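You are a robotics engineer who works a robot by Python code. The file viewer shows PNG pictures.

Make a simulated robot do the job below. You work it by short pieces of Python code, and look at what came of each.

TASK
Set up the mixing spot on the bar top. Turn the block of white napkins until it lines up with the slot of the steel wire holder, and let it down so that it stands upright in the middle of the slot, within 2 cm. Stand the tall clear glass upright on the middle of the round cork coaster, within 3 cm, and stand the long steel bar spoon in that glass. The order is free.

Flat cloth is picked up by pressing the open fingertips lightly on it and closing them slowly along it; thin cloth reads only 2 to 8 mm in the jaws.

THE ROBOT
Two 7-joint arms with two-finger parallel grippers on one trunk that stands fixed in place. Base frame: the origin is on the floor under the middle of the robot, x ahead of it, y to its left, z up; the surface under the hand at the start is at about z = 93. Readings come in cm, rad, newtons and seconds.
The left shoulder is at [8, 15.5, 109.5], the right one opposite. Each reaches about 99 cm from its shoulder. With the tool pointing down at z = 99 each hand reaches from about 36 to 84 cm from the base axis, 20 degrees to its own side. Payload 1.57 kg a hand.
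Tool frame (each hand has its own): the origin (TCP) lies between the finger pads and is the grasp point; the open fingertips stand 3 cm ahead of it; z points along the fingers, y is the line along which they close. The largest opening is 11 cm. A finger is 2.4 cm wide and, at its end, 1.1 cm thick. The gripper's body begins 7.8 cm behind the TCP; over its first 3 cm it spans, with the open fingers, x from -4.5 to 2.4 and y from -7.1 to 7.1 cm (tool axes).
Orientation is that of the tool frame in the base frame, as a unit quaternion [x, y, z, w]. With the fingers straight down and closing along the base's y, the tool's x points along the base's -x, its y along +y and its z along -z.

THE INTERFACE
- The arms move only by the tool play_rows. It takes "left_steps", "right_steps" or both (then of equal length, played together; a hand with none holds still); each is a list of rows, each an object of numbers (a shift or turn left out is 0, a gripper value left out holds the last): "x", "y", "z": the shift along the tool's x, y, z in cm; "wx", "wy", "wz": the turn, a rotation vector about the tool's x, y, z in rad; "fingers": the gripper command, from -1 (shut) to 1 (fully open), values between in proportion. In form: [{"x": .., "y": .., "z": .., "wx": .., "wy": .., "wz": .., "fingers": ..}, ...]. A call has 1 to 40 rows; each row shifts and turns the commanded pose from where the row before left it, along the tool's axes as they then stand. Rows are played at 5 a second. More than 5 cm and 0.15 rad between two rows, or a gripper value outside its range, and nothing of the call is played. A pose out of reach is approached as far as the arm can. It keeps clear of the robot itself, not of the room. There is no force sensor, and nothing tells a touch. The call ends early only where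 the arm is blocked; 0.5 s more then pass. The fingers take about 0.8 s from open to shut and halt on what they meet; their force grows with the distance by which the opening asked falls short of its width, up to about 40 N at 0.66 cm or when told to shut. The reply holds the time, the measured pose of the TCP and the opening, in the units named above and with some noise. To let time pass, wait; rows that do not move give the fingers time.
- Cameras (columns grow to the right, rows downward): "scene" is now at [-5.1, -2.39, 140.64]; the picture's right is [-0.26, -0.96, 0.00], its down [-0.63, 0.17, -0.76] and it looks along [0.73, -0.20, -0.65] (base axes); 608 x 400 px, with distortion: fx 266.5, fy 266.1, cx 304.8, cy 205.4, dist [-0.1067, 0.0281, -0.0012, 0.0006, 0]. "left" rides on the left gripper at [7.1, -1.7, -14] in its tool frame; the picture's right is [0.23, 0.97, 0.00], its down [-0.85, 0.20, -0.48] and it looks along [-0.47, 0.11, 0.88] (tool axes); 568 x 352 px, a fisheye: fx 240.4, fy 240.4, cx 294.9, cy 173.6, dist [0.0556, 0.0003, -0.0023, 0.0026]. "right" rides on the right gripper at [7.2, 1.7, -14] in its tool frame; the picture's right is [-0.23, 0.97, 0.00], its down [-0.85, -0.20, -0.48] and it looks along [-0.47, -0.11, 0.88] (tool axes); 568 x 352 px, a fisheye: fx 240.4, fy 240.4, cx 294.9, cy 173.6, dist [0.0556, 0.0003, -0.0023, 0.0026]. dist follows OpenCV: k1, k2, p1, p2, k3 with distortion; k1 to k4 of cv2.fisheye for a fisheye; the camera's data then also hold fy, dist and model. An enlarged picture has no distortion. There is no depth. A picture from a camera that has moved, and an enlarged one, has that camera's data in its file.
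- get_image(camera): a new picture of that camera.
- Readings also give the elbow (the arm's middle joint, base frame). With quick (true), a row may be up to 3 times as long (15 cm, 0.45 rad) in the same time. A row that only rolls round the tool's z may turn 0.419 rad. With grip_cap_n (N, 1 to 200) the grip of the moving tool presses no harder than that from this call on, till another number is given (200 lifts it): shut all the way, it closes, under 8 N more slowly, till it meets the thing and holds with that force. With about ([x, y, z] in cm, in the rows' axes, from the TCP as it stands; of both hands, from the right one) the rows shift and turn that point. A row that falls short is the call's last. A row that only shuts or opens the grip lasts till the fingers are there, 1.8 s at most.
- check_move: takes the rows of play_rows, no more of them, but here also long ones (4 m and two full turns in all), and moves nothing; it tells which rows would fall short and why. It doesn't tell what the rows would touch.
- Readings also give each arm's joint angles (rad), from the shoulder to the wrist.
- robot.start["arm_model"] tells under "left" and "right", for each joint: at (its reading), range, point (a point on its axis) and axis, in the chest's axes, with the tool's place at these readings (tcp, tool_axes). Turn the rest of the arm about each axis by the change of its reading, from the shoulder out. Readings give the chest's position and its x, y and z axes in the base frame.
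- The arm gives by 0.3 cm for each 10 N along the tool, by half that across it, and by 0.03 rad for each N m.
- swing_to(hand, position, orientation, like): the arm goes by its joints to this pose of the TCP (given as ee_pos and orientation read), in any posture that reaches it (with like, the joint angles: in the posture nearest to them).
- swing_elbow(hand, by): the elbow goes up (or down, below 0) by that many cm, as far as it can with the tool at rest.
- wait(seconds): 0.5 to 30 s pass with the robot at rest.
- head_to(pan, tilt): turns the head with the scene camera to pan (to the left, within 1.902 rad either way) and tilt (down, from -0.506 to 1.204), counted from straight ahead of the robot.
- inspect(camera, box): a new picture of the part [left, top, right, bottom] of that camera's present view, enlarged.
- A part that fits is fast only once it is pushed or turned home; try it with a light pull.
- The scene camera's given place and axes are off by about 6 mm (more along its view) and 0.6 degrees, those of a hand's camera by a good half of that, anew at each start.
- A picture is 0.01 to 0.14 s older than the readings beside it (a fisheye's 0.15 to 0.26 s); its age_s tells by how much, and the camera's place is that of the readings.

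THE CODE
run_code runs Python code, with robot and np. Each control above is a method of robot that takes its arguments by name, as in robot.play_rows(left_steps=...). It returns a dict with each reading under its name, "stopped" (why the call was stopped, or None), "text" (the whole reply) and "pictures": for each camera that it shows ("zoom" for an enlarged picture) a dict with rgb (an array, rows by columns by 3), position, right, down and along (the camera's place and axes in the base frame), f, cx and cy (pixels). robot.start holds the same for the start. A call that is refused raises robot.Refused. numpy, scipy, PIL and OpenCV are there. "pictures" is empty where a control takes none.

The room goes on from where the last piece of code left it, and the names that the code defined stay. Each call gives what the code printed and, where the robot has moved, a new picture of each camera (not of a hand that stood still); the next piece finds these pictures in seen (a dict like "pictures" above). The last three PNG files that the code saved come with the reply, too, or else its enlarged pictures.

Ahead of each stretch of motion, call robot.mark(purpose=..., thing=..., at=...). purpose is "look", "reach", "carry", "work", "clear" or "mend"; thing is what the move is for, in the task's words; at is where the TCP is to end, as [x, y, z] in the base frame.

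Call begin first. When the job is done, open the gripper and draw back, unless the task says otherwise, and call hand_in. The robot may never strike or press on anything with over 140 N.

Request:
begin()

```text
The code runs in /workdir/runs/start0.
clock: 0.0
left_ee_pos: [42.5, 8.68, 134.9]
left_orientation: [0.0, 1.0, 0.0, -0.001]
left_width: 11.01
left_joint angles: [-0.361, -0.014, 0.042, 1.442, -0.15, 1.773, 0.377]
left_elbow: [10.96, 20.57, 148.43]
right_ee_pos: [44.77, -25.03, 132.82]
right_orientation: [0.0, 1.0, 0.0, -0.001]
right_width: 10.98
right_joint angles: [0.045, -0.028, -0.005, 1.438, -0.162, 1.721, -0.077]
right_elbow: [11.04, -21.49, 148.4]
chest position: [8.25, 0.02, 109.42]
chest axes: [[1.0, 0.0004, -0.0022], [-0.0004, 1.0, 0.0003], [0.0022, -0.0003, 1.0]]
head pan, tilt: [-0.267, 0.71]
at 0 s; pictures: scene, right, left
```

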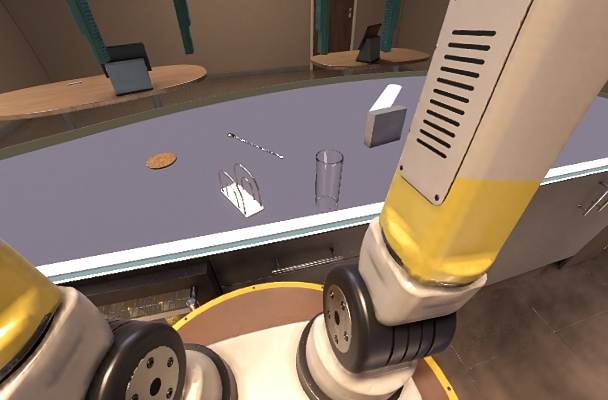

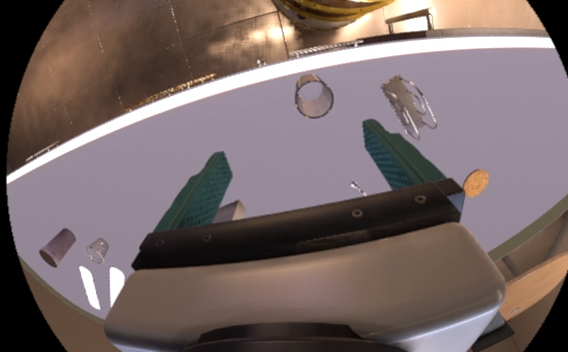

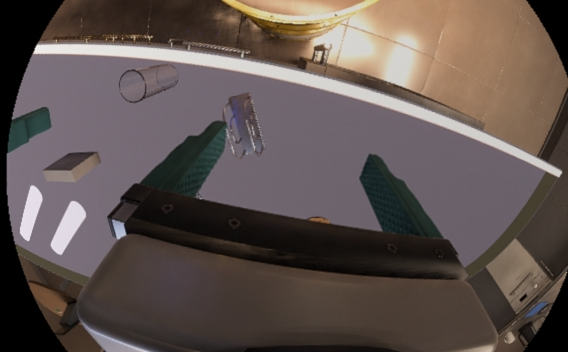

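```python
print(robot.start.keys())
print(robot.start['arm_model'])
for k,v in robot.start['pictures'].items():
    print(k,{a:b for a,b in v.items() if a!='rgb'})
from PIL import Image
Z={}
def zoom(cam,box,name):
    r=robot.inspect(camera=cam,box=box)
    p=r['pictures']['zoom']; Z[name]=p
    Image.fromarray(p['rgb']).save(name+'.png')
    print(name,p['rgb'].shape,{a:b for a,b in p.items() if a!='rgb'})
    return p
zoom('scene',[200,150,290,225],'s_holder')
zoom('scene',[290,135,370,225],'s_glass')
zoom('scene',[345,80,425,160],'s_nap')
```

```text
dict_keys(['stopped', 'text', 'clock', 'left_ee_pos', 'left_orientation', 'left_width', 'left_joint angles', 'left_elbow', 'right_ee_pos', 'right_orientation', 'right_width', 'right_joint angles', 'right_elbow', 'chest position', 'chest axes', 'head pan, tilt', 'pictures', 'arm_model'])
{'left': {'at': [-0.36093, -0.01326, 0.04206, 1.44164, -0.1501, 1.77325, 0.37734], 'range': [[-2.25147, 2.25147], [-1.46608, 2.05949], [-2.56563, 2.56563], [0.03491, 2.56563], [-2.86234, 2.86234], [-2.00713, 2.00713], [-3.00197, 3.00197]], 'point': [[-0.21, 13.14, -14.78], [-0.24, 15.53, 0.03], [-0.42, 17.46, 11.63], [2.73, 20.49, 39.01], [12.34, 17.29, 45.01], [33.87, 8.76, 49.84], [33.89, 8.76, 42.84]], 'axis': [[-0.0022, 0.1596, 0.9872], [0.3535, 0.9236, -0.1485], [0.0147, -0.1642, -0.9863], [0.3924, 0.9082, -0.1454], [-0.9101, 0.3606, -0.2042], [0.3681, 0.9298, 0.0011], [-0.0034, 0.0002, 1.0]], 'slides': [False, False, False, False, False, False, False], 'tcp': [33.95, 8.76, 25.54], 'tool_axes': [[-1.0, -0.0004, -0.0034], [-0.0004, 1.0, -0.0002], [0.0034, -0.0002, -1.0]]}, 'right': {'at': [0.04503, -0.0281, -0.00541, 1.43763, -0.16179, 1.72072, -0.07627], 'range': [[-2.25147, 2.25147], [-1.46608, 2.05949], [-2.56563, 2.56563], [0.03491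, 2.56563], [-2.86234, 2.86234], [-2.00713, 2.00713], [-3.00197, 3.00197]], 'point': [[-0.21, -13.08, -14.77], [-0.24, -15.47, 0.03], [-0.6, -17.33, 11.65], [2.42, -21.87, 38.83], [12.76, -23.27, 44.29], [36.06, -25.04, 47.9], [36.09, -25.04, 40.9]], 'axis': [[0.0022, 0.159, -0.9873], [0.0447, 0.9863, 0.159], [-0.0303, -0.1577, 0.987], [0.0501, 0.986, 0.1591], [0.9854, -0.0747, 0.1528], [0.0756, 0.9971, 0.0], [0.0034, -0.0003, -1.0]], 'slides': [False, False, False, False, False, False, False], 'tcp': [36.15, -25.05, 23.6], 'tool_axes': [[-1.0, -0.0005, -0.0034], [-0.0005, 1.0, -0.0003], [0.0034, -0.0003, -1.0]]}}
scene {'position': array([ -5.1 ,  -2.39, 140.64]), 'right': array([-2.638e-01, -9.646e-01,  3.000e-04]), 'down': array([-0.6307,  0.1722, -0.7567]), 'along': array([ 0.7298, -0.1998, -0.6538]), 'f': 266.5, 'cx': 304.8, 'cy': 205.4, 'fy': 266.1, 'dist': array([-0.1067,  0.0281, -0.0012,  0.0006,  0.    ]), 'model': 'radial', 'age_s': 0.036}
right {'position': array([ 37.68, -23.34, 146.84]), 'right': array([ 2.274e-01,  9.738e-01, -2.000e-04]), 'down': array([ 0.8557, -0.1997,  0.4775]), 'along': array([ 0.4649, -0.1087, -0.8787]), 'f': 240.4, 'cx': 294.9, 'cy': 173.6, 'fy': 240.4, 'dist': array([ 0.0556,  0.0003, -0.0023,  0.0026]), 'model': 'fisheye', 'age_s': 0.193}
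left {'position': array([ 35.48,   7.03, 148.8 ]), 'right': array([-0.2287,  0.9735,  0.0012]), 'down': array([0.8557, 0.2004, 0.4771]), 'along': array([ 0.4642,  0.1101, -0.8788]), 'f': 240.4, 'cx': 294.9, 'cy': 173.6, 'fy': 240.4, 'dist': array([ 0.0556,  0.0003, -0.0023,  0.0026]), 'model': 'fisheye', 'age_s': 0.187}
s_holder (397, 608, 3) {'position': array([ -5.1 ,  -2.39, 140.64]), 'right': array([-2.638e-01, -9.646e-01,  3.000e-04]), 'down': array([-0.6307,  0.1722, -0.7567]), 'along': array([ 0.7298, -0.1998, -0.6538]), 'f': 1378.6, 'cx': 619.3, 'cy': 292.9, 'age_s': 0.036}
s_glass (397, 608, 3) {'position': array([ -5.1 ,  -2.39, 140.64]), 'right': array([-2.638e-01, -9.646e-01,  3.000e-04]), 'down': array([-0.6307,  0.1722, -0.7567]), 'along': array([ 0.7298, -0.1998, -0.6538]), 'f': 1160.0, 'cx': 192.7, 'cy': 310.5, 'age_s': 0.036}
s_nap (397, 608, 3) {'position': array([ -5.1 ,  -2.39, 140.64]), 'right': array([-2.638e-01, -9.646e-01,  3.000e-04]), 'down': array([-0.6307,  0.1722, -0.7567]), 'along': array([ 0.7298, -0.1998, -0.6538]), 'f': 1241.5, 'cx': -82.2, 'cy': 609.5, 'age_s': 0.036}
at 0 s; pictures: s_holder.png, s_glass.png, s_nap.png
```

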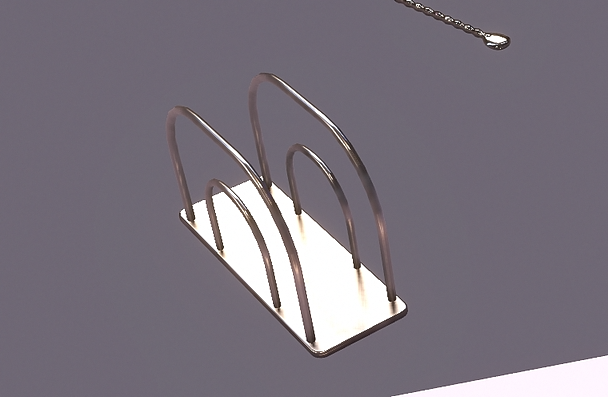

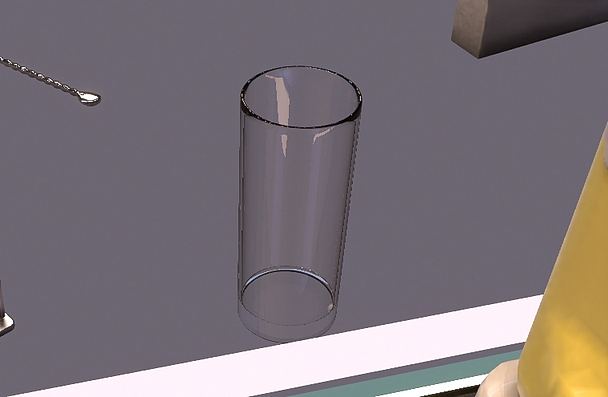

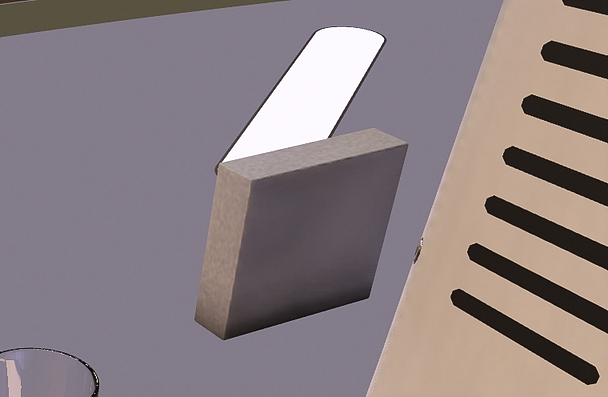

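```python
zoom('scene',[215,120,295,170],'s_spoon')
zoom('scene',[130,140,190,180],'s_coast')
zoom('left',[25,135,120,200],'l_nap')
```

```text
s_spoon (397, 608, 3) {'position': array([ -5.1 ,  -2.39, 140.64]), 'right': array([-2.638e-01, -9.646e-01,  3.000e-04]), 'down': array([-0.6307,  0.1722, -0.7567]), 'along': array([ 0.7298, -0.1998, -0.6538]), 'f': 1975.0, 'cx': 680.9, 'cy': 653.8, 'age_s': 0.036}
s_coast (397, 608, 3) {'position': array([ -5.1 ,  -2.39, 140.64]), 'right': array([-2.638e-01, -9.646e-01,  3.000e-04]), 'down': array([-0.6307,  0.1722, -0.7567]), 'along': array([ 0.7298, -0.1998, -0.6538]), 'f': 2423.8, 'cx': 1674.0, 'cy': 628.8, 'age_s': 0.036}
l_nap (568, 568, 3) {'position': array([ 35.48,   7.03, 148.8 ]), 'right': array([-0.2287,  0.9735,  0.0012]), 'down': array([0.8557, 0.2004, 0.4771]), 'along': array([ 0.4642,  0.1101, -0.8788]), 'f': 608.7, 'cx': 1088.7, 'cy': 308.8, 'age_s': 0.187}
at 0 s; pictures: s_spoon.png, s_coast.png, l_nap.png
```

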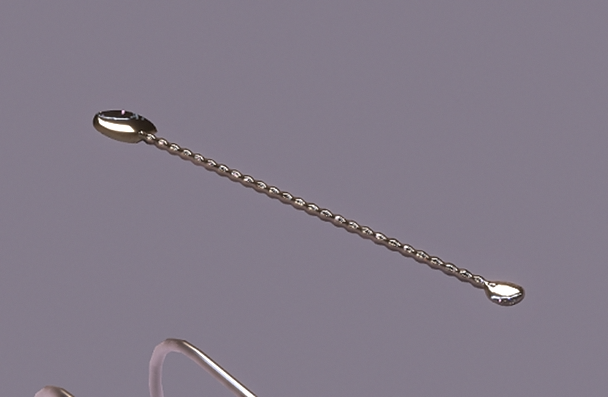

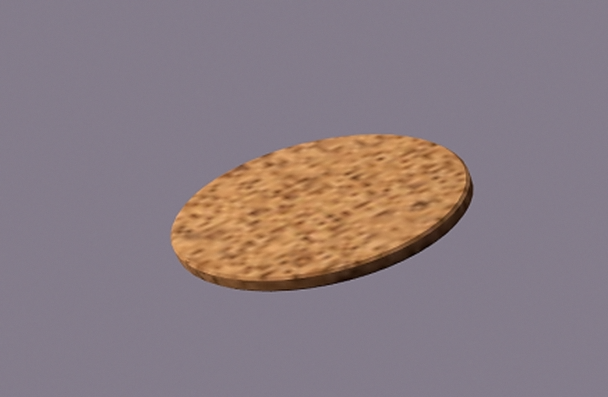

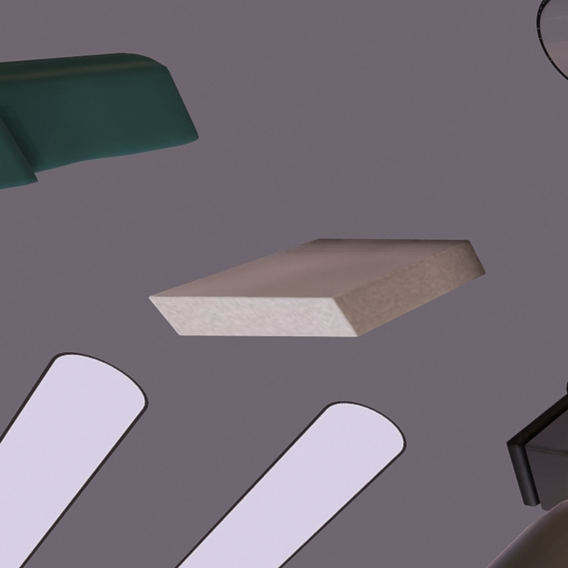

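```python
zoom('left',[200,85,290,165],'l_holder')
zoom('right',[365,65,455,145],'r_holder')
zoom('right',[275,62,355,128],'r_glass')
```

```text
l_holder (568, 568, 3) {'position': array([ 35.48,   7.03, 148.8 ]), 'right': array([-0.2287,  0.9735,  0.0012]), 'down': array([0.8557, 0.2004, 0.4771]), 'along': array([ 0.4642,  0.1101, -0.8788]), 'f': 1386.4, 'cx': 595.9, 'cy': 587.1, 'age_s': 0.187}
r_holder (568, 568, 3) {'position': array([ 37.68, -23.34, 146.84]), 'right': array([ 2.274e-01,  9.738e-01, -2.000e-04]), 'down': array([ 0.8557, -0.1997,  0.4775]), 'along': array([ 0.4649, -0.1087, -0.8787]), 'f': 1099.9, 'cx': -330.0, 'cy': 655.7, 'age_s': 0.193}
r_glass (568, 568, 3) {'position': array([ 37.68, -23.34, 146.84]), 'right': array([ 2.274e-01,  9.738e-01, -2.000e-04]), 'down': array([ 0.8557, -0.1997,  0.4775]), 'along': array([ 0.4649, -0.1087, -0.8787]), 'f': 1579.5, 'cx': 139.6, 'cy': 833.1, 'age_s': 0.193}
at 0 s; pictures: l_holder.png, r_holder.png, r_glass.png
```

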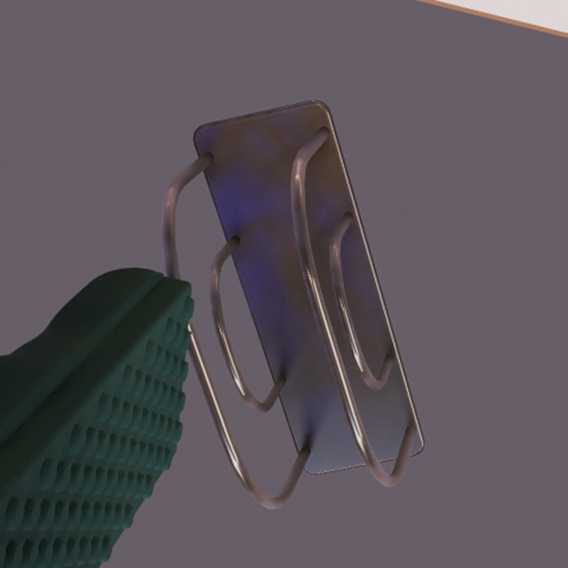

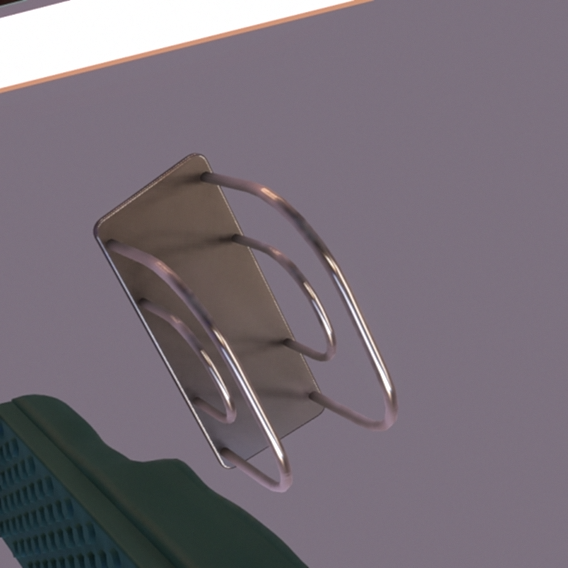

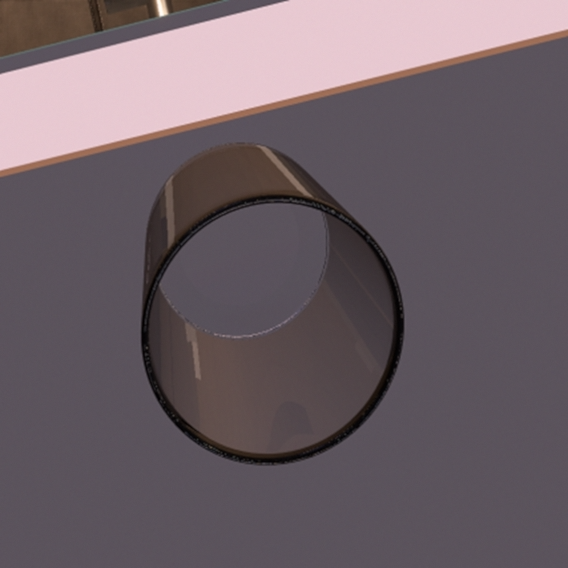

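```python
zoom('left',[105,50,195,115],'l_glass')
zoom('right',[440,150,510,210],'r_coast')
zoom('right',[325,165,395,210],'r_spoon')
```

```text
l_glass (568, 568, 3) {'position': array([ 35.48,   7.03, 148.8 ]), 'right': array([-0.2287,  0.9735,  0.0012]), 'down': array([0.8557, 0.2004, 0.4771]), 'along': array([ 0.4642,  0.1101, -0.8788]), 'f': 923.5, 'cx': 978.4, 'cy': 722.7, 'age_s': 0.187}
r_coast (568, 568, 3) {'position': array([ 37.68, -23.34, 146.84]), 'right': array([ 2.274e-01,  9.738e-01, -2.000e-04]), 'down': array([ 0.8557, -0.1997,  0.4775]), 'along': array([ 0.4649, -0.1087, -0.8787]), 'f': 1141.3, 'cx': -767.9, 'cy': 243.7, 'age_s': 0.193}
r_spoon (568, 568, 3) {'position': array([ 37.68, -23.34, 146.84]), 'right': array([ 2.274e-01,  9.738e-01, -2.000e-04]), 'down': array([ 0.8557, -0.1997,  0.4775]), 'along': array([ 0.4649, -0.1087, -0.8787]), 'f': 1805.5, 'cx': -227.6, 'cy': 172.9, 'age_s': 0.193}
at 0 s; pictures: l_glass.png, r_coast.png, r_spoon.png
```

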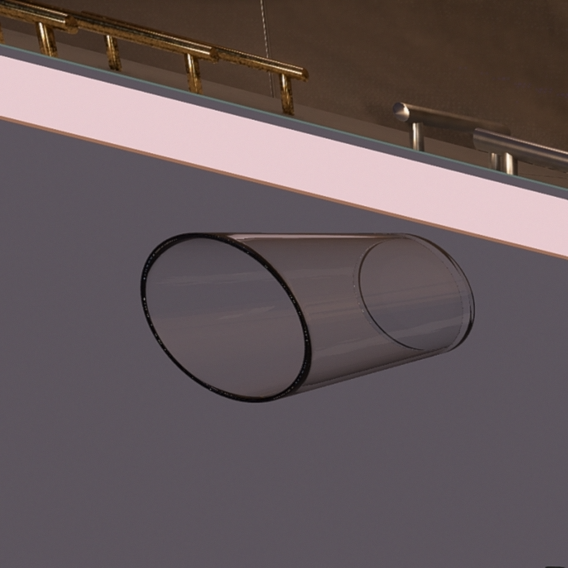

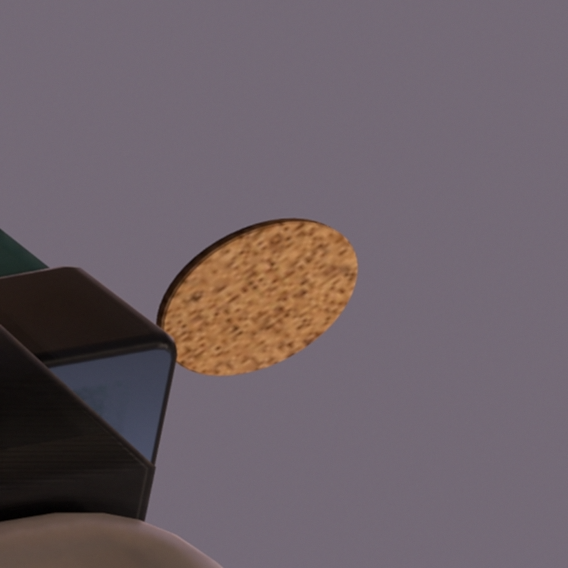

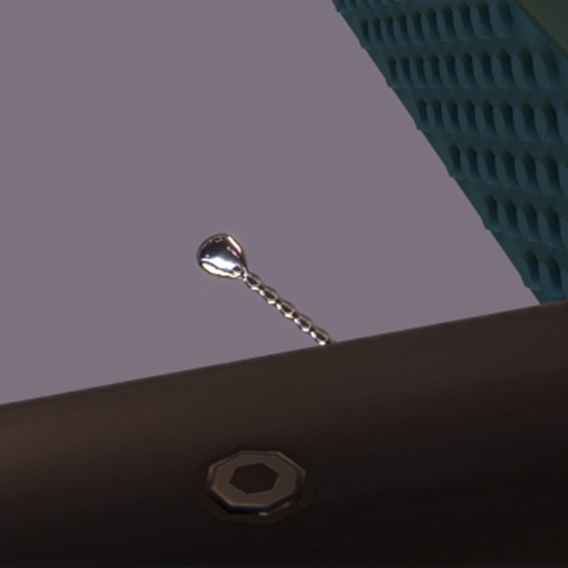

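```python
np.set_printoptions(precision=2,suppress=True,linewidth=150)
def ray(p,u,v):
    if isinstance(p,str): p=Z[p]
    d=p['along']+p['right']*(u-p['cx'])/p['f']+p['down']*(v-p['cy'])/p['f']
    return np.array(p['position'],float),d/np.linalg.norm(d)
def tri(*obs):
    A=np.zeros((3,3));b=np.zeros(3);R=[]
    for o in obs:
        c,d=ray(*o);M=np.eye(3)-np.outer(d,d);A+=M;b+=M@c;R.append((c,M))
    x=np.linalg.solve(A,b)
    return x,np.array([np.linalg.norm(M@(x-c)) for c,M in R])
def onz(p,u,v,z):
    c,d=ray(p,u,v);return c+d*(z-c[2])/d[2]
def proj(p,X):
    if isinstance(p,str): p=Z[p]
    d=np.array(X)-p['position'];return np.array([p['cx']+p['f']*(d@p['right'])/(d@p['along']),p['cy']+p['f']*(d@p['down'])/(d@p['along'])])
H={'NL':[(311,340),(324,132),(204,177)],'NR':[(392,299),(210,158),(110,244)],'FL':[(192,218),(412,426),(312,395)],'FR':[(266,187),(307,450),(224,453)],
'sNL':[(278,306),(349,215),(236,238)],'sNR':[(358,267),(236,241),(141,301)],'sFL':[(221,249),(391,358),(285,342)],'sFR':[(298,212),(283,378),(197,402)]}
for k,v in H.items():
    print(k,tri(('s_holder',*v[0]),('l_holder',*v[1]),('r_holder',*v[2])),tri(('l_holder',*v[1]),('r_holder',*v[2])))
print('glass rim',tri(('s_glass',300.5,96.5),('r_glass',273,331),('l_glass',226,318)),tri(('r_glass',273,331),('l_glass',226,318)))
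print('glass inner bottom',tri(('s_glass',287,299),('r_glass',240,245),('l_glass',412,293)))
print('spoon drop',tri(('s_spoon',506,293),('r_spoon',220,255)))
print('coaster',tri(('s_coast',321,208),('r_coast',260,298)))
N={'tNL':[(252,181),(333,297)],'tFL':[(220,164),(357,336)],'tNR':[(408,145),(149,296)],'tFR':[(375,128),(180,335)],'bNL':[(226,339),(469,240)],'bFL':[(195,320),(486,273)],'bNR':[(369,297),(318,239)]}
for k,v in N.items(): print(k,tri(('s_nap',*v[0]),('l_nap',*v[1])))
```

```text
NL (array([47.71, -0.96, 93.59]), array([0.21, 0.18, 0.27])) (array([47.8 , -0.9 , 92.78]), array([0.02, 0.02]))
NR (array([49.65, -5.21, 93.67]), array([0.21, 0.26, 0.26])) (array([49.79, -5.14, 92.74]), array([0.05, 0.05]))
FL (array([58.92,  4.28, 93.81]), array([0.39, 0.31, 0.46])) (array([59.33,  4.48, 92.41]), array([0.01, 0.01]))
FR (array([61.04,  0.12, 93.67]), array([0.36, 0.23, 0.42])) (array([61.41,  0.19, 92.51]), array([0.03, 0.03]))
sNL (array([50.64,  0.43, 93.67]), array([0.21, 0.21, 0.27])) (array([50.78,  0.52, 92.82]), array([0., 0.]))
sNR (array([52.59, -3.87, 93.72]), array([0.24, 0.26, 0.33])) (array([52.79, -3.79, 92.72]), array([0.1, 0.1]))
sFL (array([56.11,  2.95, 93.6 ]), array([0.32, 0.24, 0.41])) (array([56.4 ,  3.09, 92.42]), array([0.06, 0.06]))
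sFR (array([57.97, -1.32, 93.87]), array([0.3 , 0.29, 0.36])) (array([58.3 , -1.22, 92.69]), array([0., 0.]))
glass rim (array([ 45.65, -21.93, 108.61]), array([0.4 , 0.1 , 0.42])) (array([ 45.77, -21.94, 107.88]), array([0.07, 0.07]))
glass inner bottom (array([ 45.68, -21.97,  94.52]), array([0.37, 0.04, 0.36]))
spoon drop (array([ 71.87, -15.57,  94.78]), array([0.28, 0.28]))
coaster (array([82.2 , 24.53, 93.83]), array([0.68, 0.68]))
tNL (array([ 71.04, -47.02, 106.04]), array([0.67, 0.67]))
tFL (array([ 74.62, -46.34, 106.01]), array([0.63, 0.63]))
tNR (array([ 74.44, -61.52, 105.89]), array([0.68, 0.68]))
tFR (array([ 78.01, -60.84, 105.93]), array([0.74, 0.74]))
bNL (array([ 71.25, -47.3 ,  93.62]), array([0.68, 0.68]))
bFL (array([ 74.63, -46.33,  93.7 ]), array([0.61, 0.61]))
bNR (array([ 74.47, -61.55,  93.66]), array([0.65, 0.65]))
at 0 s; pictures: none, as the robot has not moved
```

```python
zoom('scene',[65,0,215,90],'s_lf')
zoom('scene',[300,0,420,75],'s_rf')
zoom('left',[0,90,80,160],'l_rf')
```

```text
s_lf (397, 608, 3) {'position': array([ -5.1 ,  -2.39, 140.64]), 'right': array([-0.26, -0.96,  0.  ]), 'down': array([-0.63,  0.17, -0.76]), 'along': array([ 0.73, -0.2 , -0.65]), 'f': 931.5, 'cx': 932.0, 'cy': 798.1, 'age_s': 0.036}
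s_rf (397, 608, 3) {'position': array([ -5.1 ,  -2.39, 140.64]), 'right': array([-0.26, -0.96,  0.  ]), 'down': array([-0.63,  0.17, -0.76]), 'along': array([ 0.73, -0.2 , -0.65]), 'f': 1210.2, 'cx': 34.4, 'cy': 1003.8, 'age_s': 0.036}
l_rf (568, 568, 3) {'position': array([ 35.48,   7.03, 148.8 ]), 'right': array([-0.23,  0.97,  0.  ]), 'down': array([0.86, 0.2 , 0.48]), 'along': array([ 0.46,  0.11, -0.88]), 'f': 274.2, 'cx': 587.9, 'cy': 587.9, 'age_s': 0.187}
at 0 s; pictures: s_lf.png, s_rf.png, l_rf.png
```

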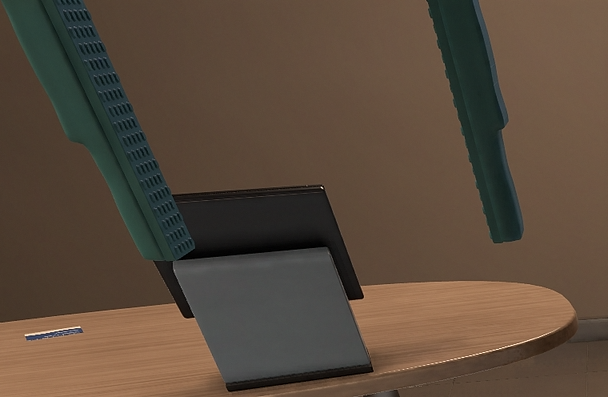

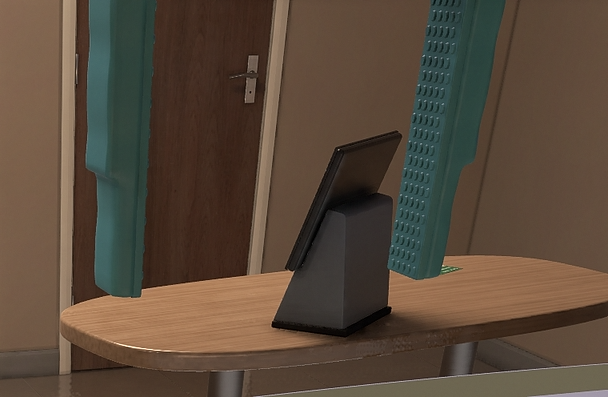

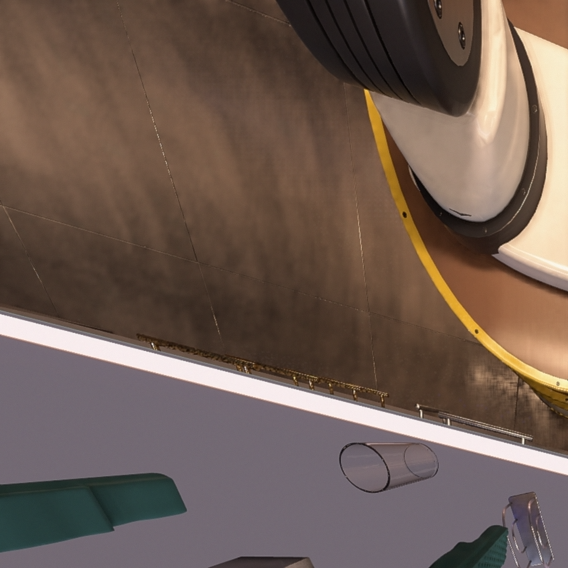

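```python
zoom('right',[185,135,255,205],'r_f1')
zoom('right',[345,105,415,175],'r_f2')
zoom('right',[200,180,270,240],'r_nap')
```

```text
r_f1 (568, 568, 3) {'position': array([ 37.68, -23.34, 146.84]), 'right': array([ 0.23,  0.97, -0.  ]), 'down': array([ 0.86, -0.2 ,  0.48]), 'along': array([ 0.46, -0.11, -0.88]), 'f': 1765.8, 'cx': 863.4, 'cy': 312.4, 'age_s': 0.193}
r_f2 (568, 568, 3) {'position': array([ 37.68, -23.34, 146.84]), 'right': array([ 0.23,  0.97, -0.  ]), 'down': array([ 0.86, -0.2 ,  0.48]), 'along': array([ 0.46, -0.11, -0.88]), 'f': 1671.2, 'cx': -352.6, 'cy': 541.6, 'age_s': 0.193}
r_nap (568, 568, 3) {'position': array([ 37.68, -23.34, 146.84]), 'right': array([ 0.23,  0.97, -0.  ]), 'down': array([ 0.86, -0.2 ,  0.48]), 'along': array([ 0.46, -0.11, -0.88]), 'f': 1782.6, 'cx': 752.6, 'cy': -3.3, 'age_s': 0.193}
at 0 s; pictures: r_f1.png, r_f2.png, r_nap.png
```

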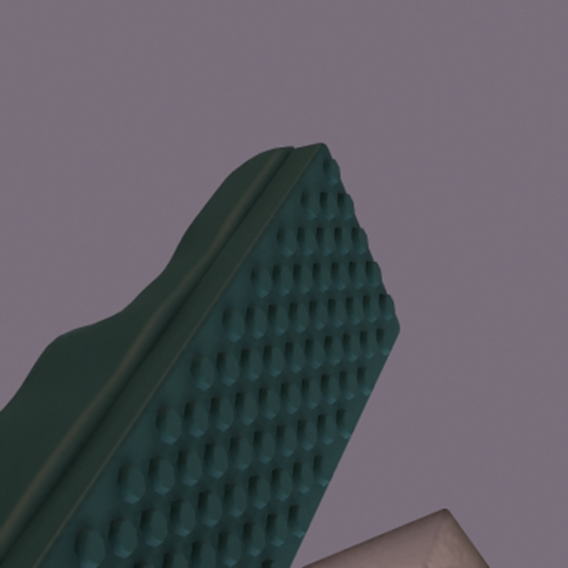

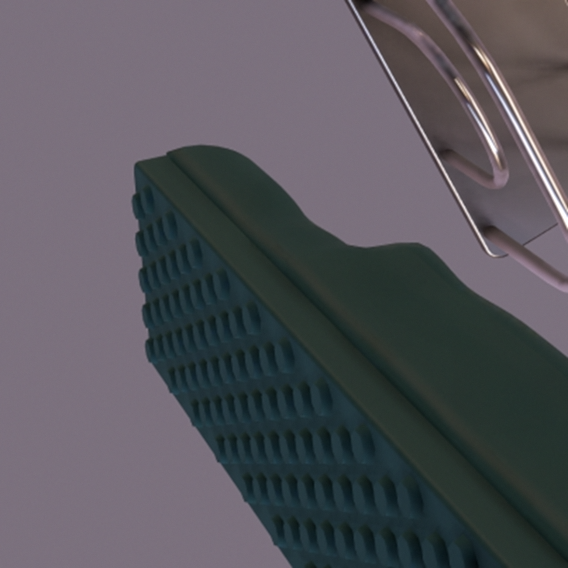

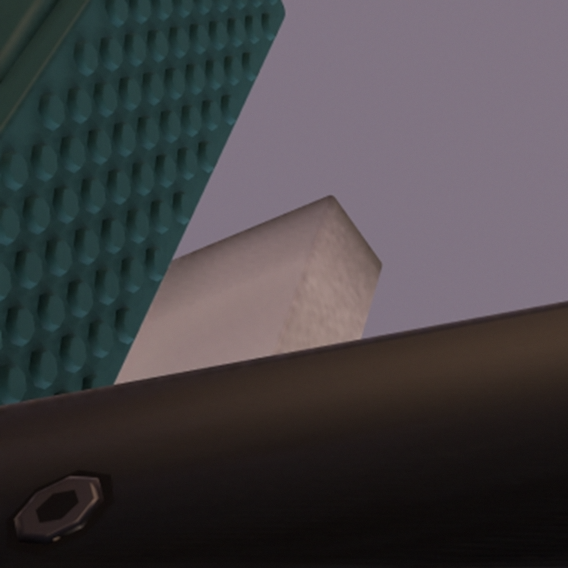

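```python
zoom('left',[175,105,245,175],'l_f1')
zoom('left',[340,138,410,208],'l_f2')
zoom('left',[290,195,350,240],'l_coast')
```

```text
l_f1 (568, 568, 3) {'position': array([ 35.48,   7.03, 148.8 ]), 'right': array([-0.23,  0.97,  0.  ]), 'down': array([0.86, 0.2 , 0.48]), 'along': array([ 0.46,  0.11, -0.88]), 'f': 1671.2, 'cx': 918.6, 'cy': 541.6, 'age_s': 0.187}
l_f2 (568, 568, 3) {'position': array([ 35.48,   7.03, 148.8 ]), 'right': array([-0.23,  0.97,  0.  ]), 'down': array([0.86, 0.2 , 0.48]), 'along': array([ 0.46,  0.11, -0.88]), 'f': 1746.5, 'cx': -331.5, 'cy': 288.7, 'age_s': 0.187}
l_coast (568, 568, 3) {'position': array([ 35.48,   7.03, 148.8 ]), 'right': array([-0.23,  0.97,  0.  ]), 'down': array([0.86, 0.2 , 0.48]), 'along': array([ 0.46,  0.11, -0.88]), 'f': 2118.9, 'cx': 54.0, 'cy': -113.8, 'age_s': 0.187}
at 0 s; pictures: l_f1.png, l_f2.png, l_coast.png
```

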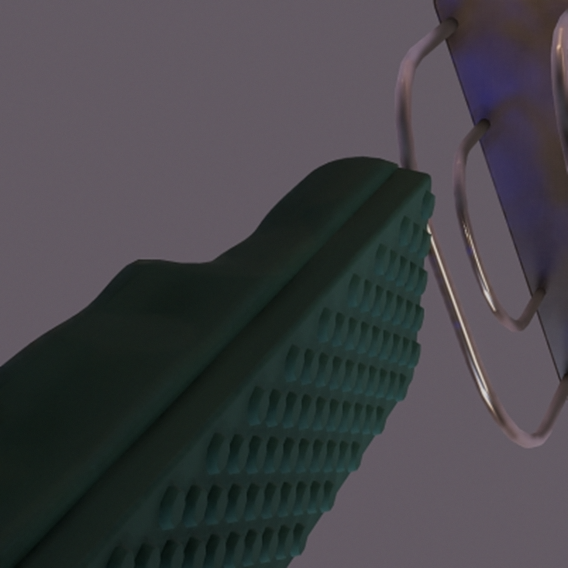

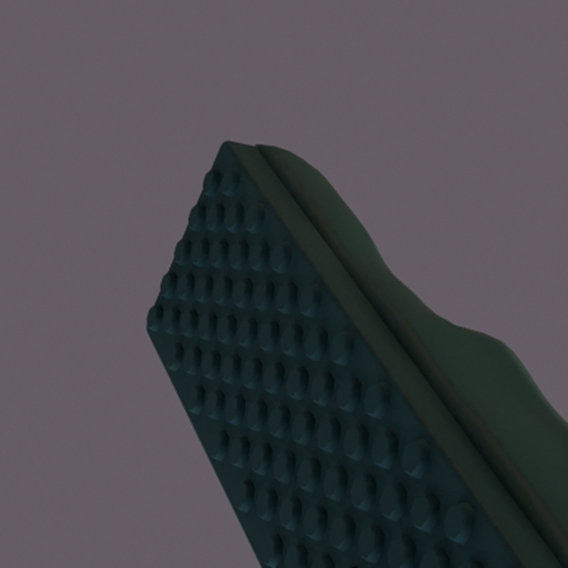

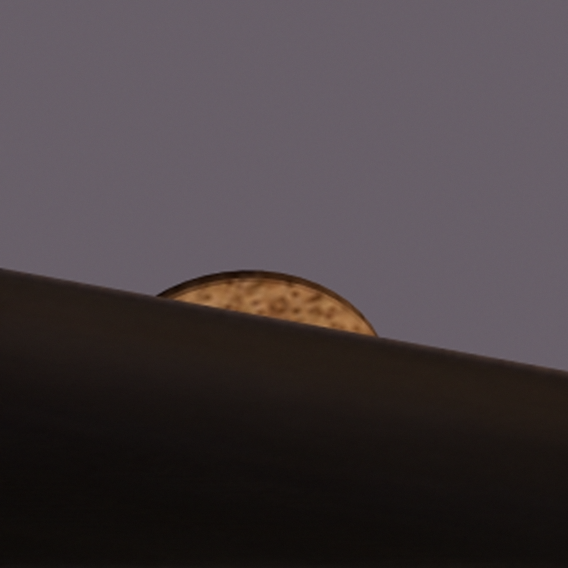

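```python
from scipy.spatial.transform import Rotation as Rot
from scipy.optimize import least_squares
S=robot.start
def pose(r,h): return np.array(r[h+'_ee_pos'],float),Rot.from_quat(r[h+'_orientation']).as_matrix()
CAM={k:{'s':'scene','l':'left','r':'right'}[k[0]] for k in Z}
def corr(p,e):
    R=np.array([p['right'],p['down'],p['along']],float).T
    U,_,Vt=np.linalg.svd(R);R=U@Vt
    R2=R@Rot.from_rotvec(e[3:]).as_matrix()
    q=dict(p);q['position']=np.array(p['position'])+R@e[:3];q['right'],q['down'],q['along']=R2.T
    return q
pts={}
for k,v in H.items(): pts['H'+k]=[('s_holder',*v[0]),('l_holder',*v[1]),('r_holder',*v[2])]
for k,v in N.items(): pts['N'+k]=[('s_nap',*v[0]),('l_nap',*v[1])]
pts['NbNL'].append(('r_nap',332,195));pts['NbFL'].append(('r_nap',382,265))
pts['Grim']=[('s_glass',300.5,96.5),('r_glass',273,331),('l_glass',227,318)]
pts['Sdrop']=[('s_spoon',506,293),('r_spoon',220,255)]
pts['C']=[('s_coast',321,207),('r_coast',261,298)]
fing=[('r_f1','right',1,-1,324,143),('r_f1','right',-1,-1,400,328),('r_f2','right',1,1,135,164),('r_f2','right',-1,1,148,360),
('l_f1','left',1,-1,431,176),('l_f1','left',-1,-1,418,366),('l_f2','left',1,1,226,141),('l_f2','left',-1,1,147,329),
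('s_lf','left',1,1,173,259),('s_lf','left',-1,1,194,250),('s_lf','left',1,-1,494,243),('s_rf','right',1,1,140,297),('s_rf','right',1,-1,413,279),('s_rf','right',-1,-1,389,268)]
def bundle(pts,extra=None,verbose=True):
    keys=list(pts)
    x0=np.concatenate([np.zeros(18),[1.1,5.55,3.0]]+[tri(*pts[k])[0] for k in keys])
    def res(x):
        E={'scene':x[:6],'left':x[6:12],'right':x[12:18]};w,g,t=x[18:21]
        P={k:x[21+3*i:24+3*i] for i,k in enumerate(keys)}
        C={n:corr(Z[n],E[CAM[n]]) for n in Z}
        r=[x[:3]/[.4,.4,.7],x[3:6]/.007,x[6:9]/.25,x[9:12]/.004,x[12:15]/.25,x[15:18]/.004,[(w-1.15)/.1,(g-5.55)/.06,(t-3)/.08]]
        def rr(n,u,v,X,s):
            c,d=ray(C[n],u,v);q=X-c;return np.cross(d,q)/s
        for k in keys:
            for n,u,v in pts[k]: r.append(rr(n,u,v,P[k],.1))
        for n,h,sx,sy,u,v in fing:
            p,R=pose(S,h);r.append(rr(n,u,v,p+R@[sx*w,sy*g,t],.12 if n[0]=='s' else .05))
        hz=np.array([P[k][2] for k in keys if k[0]=='H' and len(k)<=4]);r.append((hz-hz.mean())/.08)
        nb=np.array([P[k][2] for k in keys if k[:2]=='Nb']);r.append((nb-hz.mean()+.4)/.15)
        nt=np.array([P[k][2] for k in keys if k[:2]=='Nt']);r.append((nt-nt.mean())/.08)
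        r.append([(P['C'][2]-nb.mean()-.5)/.2,(P['Sdrop'][2]-nb.mean()-.6)/.25])
        if extra: r+=extra(P,C)
        return np.concatenate([np.ravel(a) for a in r])
    s=least_squares(res,x0,loss='soft_l1',f_scale=2)
    x=s.x;E={'scene':x[:6],'left':x[6:12],'right':x[12:18]}
    P={k:x[21+3*i:24+3*i] for i,k in enumerate(keys)}
    cov=np.linalg.inv(s.jac.T@s.jac);sd=np.sqrt(np.diag(cov))
    if verbose:
        print('cost',s.cost,len(s.fun),'max',abs(s.fun).max(),'finger',x[18:21])
        for k in E: print(k,E[k][:3],np.degrees(E[k][3:]))
        for i,k in enumerate(keys): print(k,P[k],sd[21+3*i:24+3*i])
    return E,P
E,P=bundle(pts)
C={n:corr(Z[n],E[CAM[n]]) for n in Z}
```

```text
cost 16.17249715032335 221 max 2.354871625491031 finger [1.14 5.57 3.02]
scene [-0.14 -0.    1.65] [-0.41 -0.14  0.09]
left [-0.25 -0.07  0.02] [-0.06  0.14  0.12]
right [-0.03  0.15 -0.34] [-0.08  0.2  -0.21]
HNL [47.7  -0.88 93.31] [0.15 0.09 0.26]
HNR [49.68 -5.11 93.31] [0.16 0.09 0.26]
HFL [59.04  4.4  93.33] [0.2  0.1  0.27]
HFR [61.11  0.23 93.28] [0.2  0.1  0.27]
HsNL [50.67  0.52 93.32] [0.16 0.09 0.26]
HsNR [52.65 -3.76 93.31] [0.17 0.09 0.26]
HsFL [56.13  3.03 93.29] [0.18 0.1  0.27]
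HsFR [58.11 -1.2  93.33] [0.19 0.09 0.27]
NtNL [ 71.19 -46.91 105.17] [0.3  0.27 0.24]
NtFL [ 74.75 -46.22 105.15] [0.31 0.27 0.25]
NtNR [ 74.35 -61.06 105.15] [0.33 0.36 0.25]
NtFR [ 77.95 -60.45 105.15] [0.35 0.35 0.25]
NbNL [ 71.22 -46.97  92.92] [0.28 0.26 0.3 ]
NbFL [ 74.7  -46.15  92.89] [0.3  0.26 0.3 ]
NbNR [ 74.47 -61.17  92.91] [0.33 0.36 0.3 ]
Grim [ 45.77 -21.87 107.99] [0.12 0.09 0.18]
Sdrop [ 72.97 -15.3   93.29] [0.3  0.13 0.33]
C [82.24 24.73 93.42] [0.36 0.23 0.35]
at 0 s; pictures: none, as the robot has not moved
```

```python
ZT=92.9
def onplane(p,u,v,p0,n):
    c,d=ray(p,u,v);return c+d*((p0-c)@n)/(d@n)
ax=(P['HFL']+P['HFR']-P['HNL']-P['HNR'])/2;ax[2]=0;print('len',np.linalg.norm(ax));ax/=np.linalg.norm(ax);nn=np.array([-ax[1],ax[0],0])
hc=np.mean([P[k] for k in P if k[0]=='H'],0);print('holder',hc,np.degrees(np.arctan2(ax[1],ax[0])),'sep',(P['HNL']-P['HNR'])@nn,(P['HFL']-P['HFR'])@nn)
for uv in [(178,110),(205,128),(232,152),(255,180),(280,225)]:
    X=onplane(C['s_holder'],*uv,P['HNL'],nn);print('L',X,(X-hc)@ax)
for uv in [(264,76),(290,93),(320,119),(345,148),(370,200)]:
    X=onplane(C['s_holder'],*uv,P['HNR'],nn);print('R',X,(X-hc)@ax)
for uv in [(265,193),(310,235),(350,300),(380,365),(391,410)]:
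    X=onplane(C['r_holder'],*uv,P['HNL'],nn);print('L r',X,(X-hc)@ax)
print('rim',[onz(C['r_glass'],*uv,108.0) for uv in [(142,335),(404,325),(275,197),(272,465)]])
print('base',[onz(C['s_glass'],*uv,ZT) for uv in [(238,312),(336,314),(287,343)]])
print('inner bottom',tri((C['s_glass'],287,299),(C['r_glass'],240,245),(C['l_glass'],412,293)))
for nm,uv,z in [('droptip',(525,297),.6),('drop',(506,293),.6),('neck',(486,284),.55),('mid',(318,211),.5),('bowlneck',(148,138),.4),('bowl',(125,124),.6),('bowltip',(94,116),.8)]:
    print(nm,onz(C['s_spoon'],*uv,ZT+z))
for uv in [(198,243),(220,255),(245,275),(328,342)]: print(onz(C['r_spoon'],*uv,ZT+.55))
print('coaster',[onz(C['s_coast'],*uv,ZT+.5) for uv in [(171,240),(470,178),(310,143),(335,273)]])
nc=np.mean([P[k] for k in ['NtNL','NtFL','NtNR','NtFR']],0);na=(P['NtNL']+P['NtFL']-P['NtNR']-P['NtFR'])/2
print('nap',nc,np.linalg.norm(na),np.degrees(np.arctan2(na[1],na[0])))
zoom('scene',[220,126,250,146],'s_bowl');CAM['s_bowl']='scene'
zoom('scene',[262,145,292,165],'s_drop');CAM['s_drop']='scene'
```

```text
len 12.559535075890155
holder [54.39 -0.35 93.31] 24.984680349058802 sep 4.667896608336426 4.652019924332636
L [ 57.12   3.51 101.48] 4.111162385279272
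L [ 54.37   2.23 101.99] 1.0701007127342996
L [ 51.93   1.09 102.04] -1.623201668319409
L [ 50.11   0.24 101.55] -3.625026802994502
L [48.5  -0.5  99.97] -5.399470565438276
R [ 58.84  -0.84 101.66] 3.8328388901732255
R [ 56.39  -1.98 101.97] 1.1320658875475478
R [ 53.83  -3.17 101.89] -1.7002771465338564
R [ 51.89  -4.08 101.33] -3.8395358918580094
R [50.32 -4.81 99.21] -5.57197558500593
L r [47.8  -0.83 99.  ] -6.1748540643778735
L r [ 49.29  -0.14 101.31] -4.531690629264608
L r [ 51.95   1.1  102.16] -1.5968608282574195
L r [ 54.9    2.48 102.13] 1.6630600946392307
L r [ 57.35   3.62 101.2 ] 4.365034024952879
rim [array([ 45.16, -24.98, 108.  ]), array([ 46.34, -18.78, 108.  ]), array([ 42.82, -21.28, 108.  ]), array([ 48.98, -22.5 , 108.  ])]
base [array([ 46.66, -19.1 ,  92.9 ]), array([ 44.9 , -24.79,  92.9 ]), array([ 43.24, -21.08,  92.9 ])]
inner bottom (array([ 45.78, -21.87,  94.01]), array([0.02, 0.04, 0.06]))
droptip [ 72.   -15.94  93.5 ]
drop [ 72.56 -15.19  93.5 ]
neck [ 73.65 -14.49  93.45]
mid [82.49 -8.06 93.4 ]
bowlneck [92.53 -0.74 93.3 ]
bowl [94.01  0.28 93.5 ]
bowltip [94.92  1.75 93.7 ]
[ 72.22 -16.07  93.45]
[ 72.88 -15.38  93.45]
[ 73.89 -14.61  93.45]
[ 77.38 -12.    93.45]
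coaster [array([81.32, 29.57, 93.4 ]), array([83.  , 19.74, 93.4 ]), array([87.3 , 25.79, 93.4 ]), array([77.48, 23.65, 93.4 ])]
nap [ 74.56 -53.66 105.16] 14.542115080243336 102.63599781638086
s_bowl (397, 608, 3) {'position': array([ -5.1 ,  -2.39, 140.64]), 'right': array([-0.26, -0.96,  0.  ]), 'down': array([-0.63,  0.17, -0.76]), 'along': array([ 0.73, -0.2 , -0.65]), 'f': 3704.6, 'cx': 1290.1, 'cy': 1178.8, 'age_s': 0.036}
s_drop (397, 608, 3) {'position': array([ -5.1 ,  -2.39, 140.64]), 'right': array([-0.26, -0.96,  0.  ]), 'down': array([-0.63,  0.17, -0.76]), 'along': array([ 0.73, -0.2 , -0.65]), 'f': 3704.6, 'cx': 693.0, 'cy': 903.6, 'age_s': 0.036}
at 0 s; pictures: s_bowl.png, s_drop.png
```

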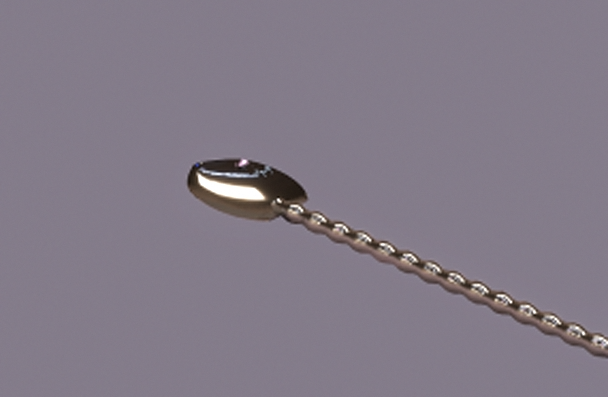

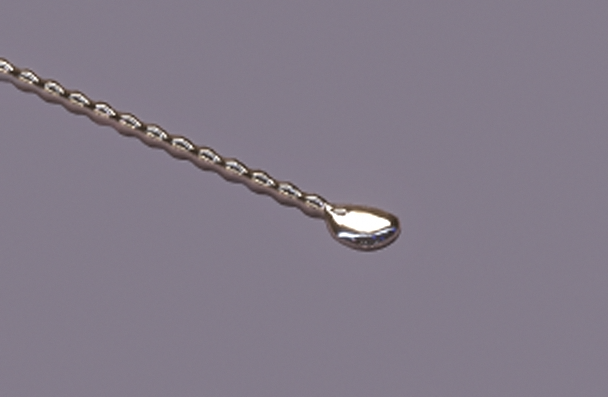

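```python
from scipy.interpolate import PchipInterpolator, CubicSpline
from scipy.spatial.transform import Slerp, RotationSpline
def Rz(a): return Rot.from_euler('z',a,degrees=True).as_matrix()
def Ry(a): return Rot.from_euler('y',a,degrees=True).as_matrix()
def Rx(a): return Rot.from_euler('x',a,degrees=True).as_matrix()
R0=np.diag([-1.,1,-1])
def ori(yaw,tilt,roll=0): return Rz(yaw)@Ry(-tilt)@R0@Rz(roll)   # tool z leans toward azimuth yaw
cmd={h:list(pose(S,h))+[1.0] for h in ('left','right')}
last=S
def fo(w): return float(np.clip(w/11*2-1,-1,1))
def curve(ctrl,s):
    c=[np.array(a,float) for a in ctrl]
    while len(c)>1: c=[a*(1-s)+b*s for a,b in zip(c[:-1],c[1:])]
    return c[0]
def ease(t,a=.3):
    t=np.linspace(0,1,401) if t is None else t
    g=np.linspace(0,1,1001);v=np.minimum(1,np.minimum(g/a,(1-g)/a));v=np.sin(v*np.pi/2)**1.3;s=np.cumsum(v);s=(s-s[0])/(s[-1]-s[0])
    return np.interp(t,g,s)
def sm(s,a=0,b=1):
    u=np.clip((s-a)/(b-a),0,1);return u*u*(3-2*u)
def sample(fn,n,a=.3,rw=25.):
    # fn(s)->(p,R,f); even pace by a joint measure of shift and turn, eased at both ends
    g=np.linspace(0,1,201);Q=[fn(s) for s in g]
    d=[0]+[np.hypot(np.linalg.norm(b[0]-a_[0]),rw*Rot.from_matrix(a_[1].T@b[1]).magnitude())+1e-6 for a_,b in zip(Q[:-1],Q[1:])]
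    d=np.cumsum(d);d/=d[-1]
    return [fn(float(np.interp(u,d,g))) for u in ease(np.arange(1,n+1)/n,a)]
def torows(h,T):
    p,R,f=cmd[h];rows=[]
    for q,Q,g in T:
        t=R.T@(q-p);w=Rot.from_matrix(R.T@Q).as_rotvec()
        rows.append(dict(x=float(t[0]),y=float(t[1]),z=float(t[2]),wx=float(w[0]),wy=float(w[1]),wz=float(w[2]),fingers=float(g)));p,R=q,Q
    return rows
def stats(rows): return max(np.linalg.norm([r['x'],r['y'],r['z']]) for r in rows),max(np.linalg.norm([r['wx'],r['wy'],r['wz']]) for r in rows)
def check(**T):
    kw={h+'_steps':torows(h,t) for h,t in T.items()}
    for k,v in kw.items(): print(k,len(v),np.round(stats(v),3))
    print(robot.check_move(**kw)['text'])
def go(cap=None,**T):
    global last
    kw={h+'_steps':torows(h,t) for h,t in T.items()}
    if cap: kw['grip_cap_n']=cap
    r=robot.play_rows(**kw);last=r
    for h,t in T.items(): cmd[h]=list(t[-1])
    print('clock',r['clock'],'stopped',r['stopped'])
    for h in T:
        p,R=pose(r,h);print(h,p,'err',p-cmd[h][0],np.degrees(Rot.from_matrix(R@cmd[h][1].T).as_rotvec()),'w',r[h+'_width'],'q',np.array(r[h+'_joint angles']),'elbow',r[h+'_elbow'])
    if r['stopped']: print(r['text'])
    return r
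def slerp(A,B,s): return A@Rot.from_rotvec(s*Rot.from_matrix(A.T@B).as_rotvec()).as_matrix()
# arm model
chest=np.array(S['chest position']);CA=np.array(S['chest axes']).T
def fk(h,q):
    m=S['arm_model'][h];R=np.eye(3);t=np.zeros(3);J=[]
    for i in range(7):
        a=np.array(m['axis'][i]);a/=np.linalg.norm(a);c=np.array(m['point'][i]);J.append(chest+CA@(R@c+t))
        Ri=Rot.from_rotvec(a*(q[i]-m['at'][i])).as_matrix();t=t+R@(c-Ri@c);R=R@Ri
    return chest+CA@(R@np.array(m['tcp'])+t),CA@R@np.array(m['tool_axes']).T,np.array(J)
def ik(h,p,R,q0,w=.05):
    rg=np.array(S['arm_model'][h]['range']);q0=np.clip(q0,rg[:,0]+1e-3,rg[:,1]-1e-3)
    def f(q):
        a,b,_=fk(h,q);return np.r_[a-p,30*Rot.from_matrix(b.T@R).as_rotvec(),w*(q-q0)]
    s=least_squares(f,q0,bounds=(rg[:,0],rg[:,1]));return s.x,np.linalg.norm(s.fun[:6])
def simq(h,T,q=None,every=3):
    q=np.array(last[h+'_joint angles']) if q is None else q
    for i,(p,R,f) in enumerate(T):
        q,e=ik(h,p,R,q,.3)
        if i%every==0 or i==len(T)-1: J=fk(h,q)[2];print(i,p,q,round(e,2),'elb',J[3],'wr',J[5])
    return q
print(fk('left',S['left_joint angles'])[0],fk('right',S['right_joint angles'])[0])
# targets
NYAW=102.64-180;NT=30
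Rn=ori(NYAW,NT)
ntop=105.16
tip=np.array([74.56,-53.66,0])+Rz(NYAW)@[0.5,0,0];tip[2]=ntop-2.45+1.15*np.sin(np.radians(NT))
pn=tip-3*Rn[:,2];pn_pre=pn-8*Rn[:,2]
GY=-40;GT=35;Rg=ori(GY,GT);pg=np.array([45.77,-21.87,103.6]);pg_pre=pg-10*Rg[:,2]
print(pn,pn_pre,pg_pre)
pr,Rr,_=cmd['right'];pl,Rl,_=cmd['left']
fr=lambda s:(curve([pr,pr+[12,-10,-2],pn_pre-7*Rn[:,2],pn_pre],s),slerp(Rr,Rn,s),1+(fo(7.5)-1)*sm(s,.2,.9))
fl=lambda s:(curve([pl,pl+[0,-6,-5],pg_pre-8*Rg[:,2],pg_pre],s),slerp(Rl,Rg,s),1.0)
TR=sample(fr,19);TL=sample(fl,19)
qR=simq('right',TR);qL=simq('left',TL)
print(ik('right',pn,Rn,qR),ik('left',pg,Rg,qL))
check(left=TL,right=TR)
check(left=TL+[(pg,Rg,1)],right=TR+[(pn,Rn,0)])
```

```text
[ 42.24   8.79 134.9 ] [ 44.45 -25.01 132.92]
[ 74.34 -52.68 105.88] [ 73.47 -48.78 112.81] [ 41.38 -18.18 111.79]
0 [ 44.97 -25.2  132.79] [ 0.05 -0.02 -0.01  1.43 -0.16  1.72 -0.07] 0.0 elb [ 11.27 -21.89 148.19] wr [ 44.95 -25.15 157.09]
3 [ 48.96 -28.42 131.78] [ 0.07  0.06 -0.04  1.36 -0.2   1.65  0.01] 0.0 elb [ 14.26 -22.25 147.76] wr [ 47.86 -27.37 156.04]
6 [ 56.08 -33.9  128.78] [ 0.11  0.21 -0.09  1.25 -0.24  1.52  0.18] 0.0 elb [ 20.01 -23.07 146.21] wr [ 53.5  -30.79 152.74]
9 [ 63.04 -39.15 124.54] [ 0.13  0.39 -0.16  1.12 -0.28  1.39  0.39] 0.0 elb [ 26.25 -23.9  143.35] wr [ 59.53 -33.65 147.95]
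12 [ 69.15 -44.   119.47] [ 0.13  0.58 -0.23  0.97 -0.31  1.29  0.65] 0.0 elb [ 32.43 -24.49 139.04] wr [ 65.4  -35.8  142.04]
15 [ 72.94 -47.75 114.5 ] [ 0.13  0.75 -0.33  0.85 -0.33  1.22  0.95] 0.0 elb [ 37.09 -24.56 134.45] wr [ 69.8  -36.87 136.  ]
18 [ 73.47 -48.78 112.81] [ 0.12  0.8  -0.37  0.84 -0.34  1.2   1.08] 0.0 elb [ 38.18 -24.31 133.22] wr [ 70.81 -36.92 133.86]
0 [ 42.5    8.54 134.79] [-0.36 -0.01  0.04  1.44 -0.15  1.77  0.37] 0.0 elb [ 11.28  20.4  148.42] wr [ 42.44   8.58 159.09]
3 [ 42.26   5.52 132.44] [-0.39 -0.05  0.08  1.57 -0.14  1.61  0.36] 0.0 elb [  9.58  20.86 148.47] wr [ 40.35   6.33 156.65]
6 [ 41.4   -0.46 128.02] [-0.46 -0.09  0.14  1.76 -0.15  1.35  0.38] 0.0 elb [  7.99  21.23 148.45] wr [ 36.9    1.8  151.79]
9 [ 40.52  -6.73 123.28] [-0.52 -0.08  0.21  1.93 -0.18  1.08  0.42] 0.0 elb [  8.13  20.82 148.51] wr [ 33.83  -2.83 146.31]
12 [ 40.06 -12.72 118.27] [-0.57 -0.02  0.28  2.06 -0.28  0.8   0.5 ] 0.0 elb [  9.88  19.36 148.63] wr [ 31.45  -6.88 140.23]
15 [ 40.67 -17.18 113.48] [-0.62  0.07  0.3   2.17 -0.48  0.52  0.61] 0.0 elb [ 12.6   17.17 148.56] wr [ 30.5   -9.15 134.03]
18 [ 41.38 -18.18 111.79] [-0.63  0.1   0.28  2.21 -0.6   0.41  0.66] 0.0 elb [ 13.67  16.35 148.44] wr [ 30.7   -9.23 131.7 ]
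(array([ 0.19,  0.89, -0.36,  0.84, -0.33,  1.09,  1.07]), np.float64(1.306554643338815e-05)) (array([-0.89,  0.36, -0.06,  2.16, -0.88,  0.2 ,  0.94]), np.float64(0.0004008794907908326))
left_steps 19 [2.64 0.06]
right_steps 19 [3.25 0.11]
every row is in reach
left_steps 20 [10.    0.06]
right_steps 20 [8.   0.11]
every row is in reach
at 0 s; pictures: scene
```

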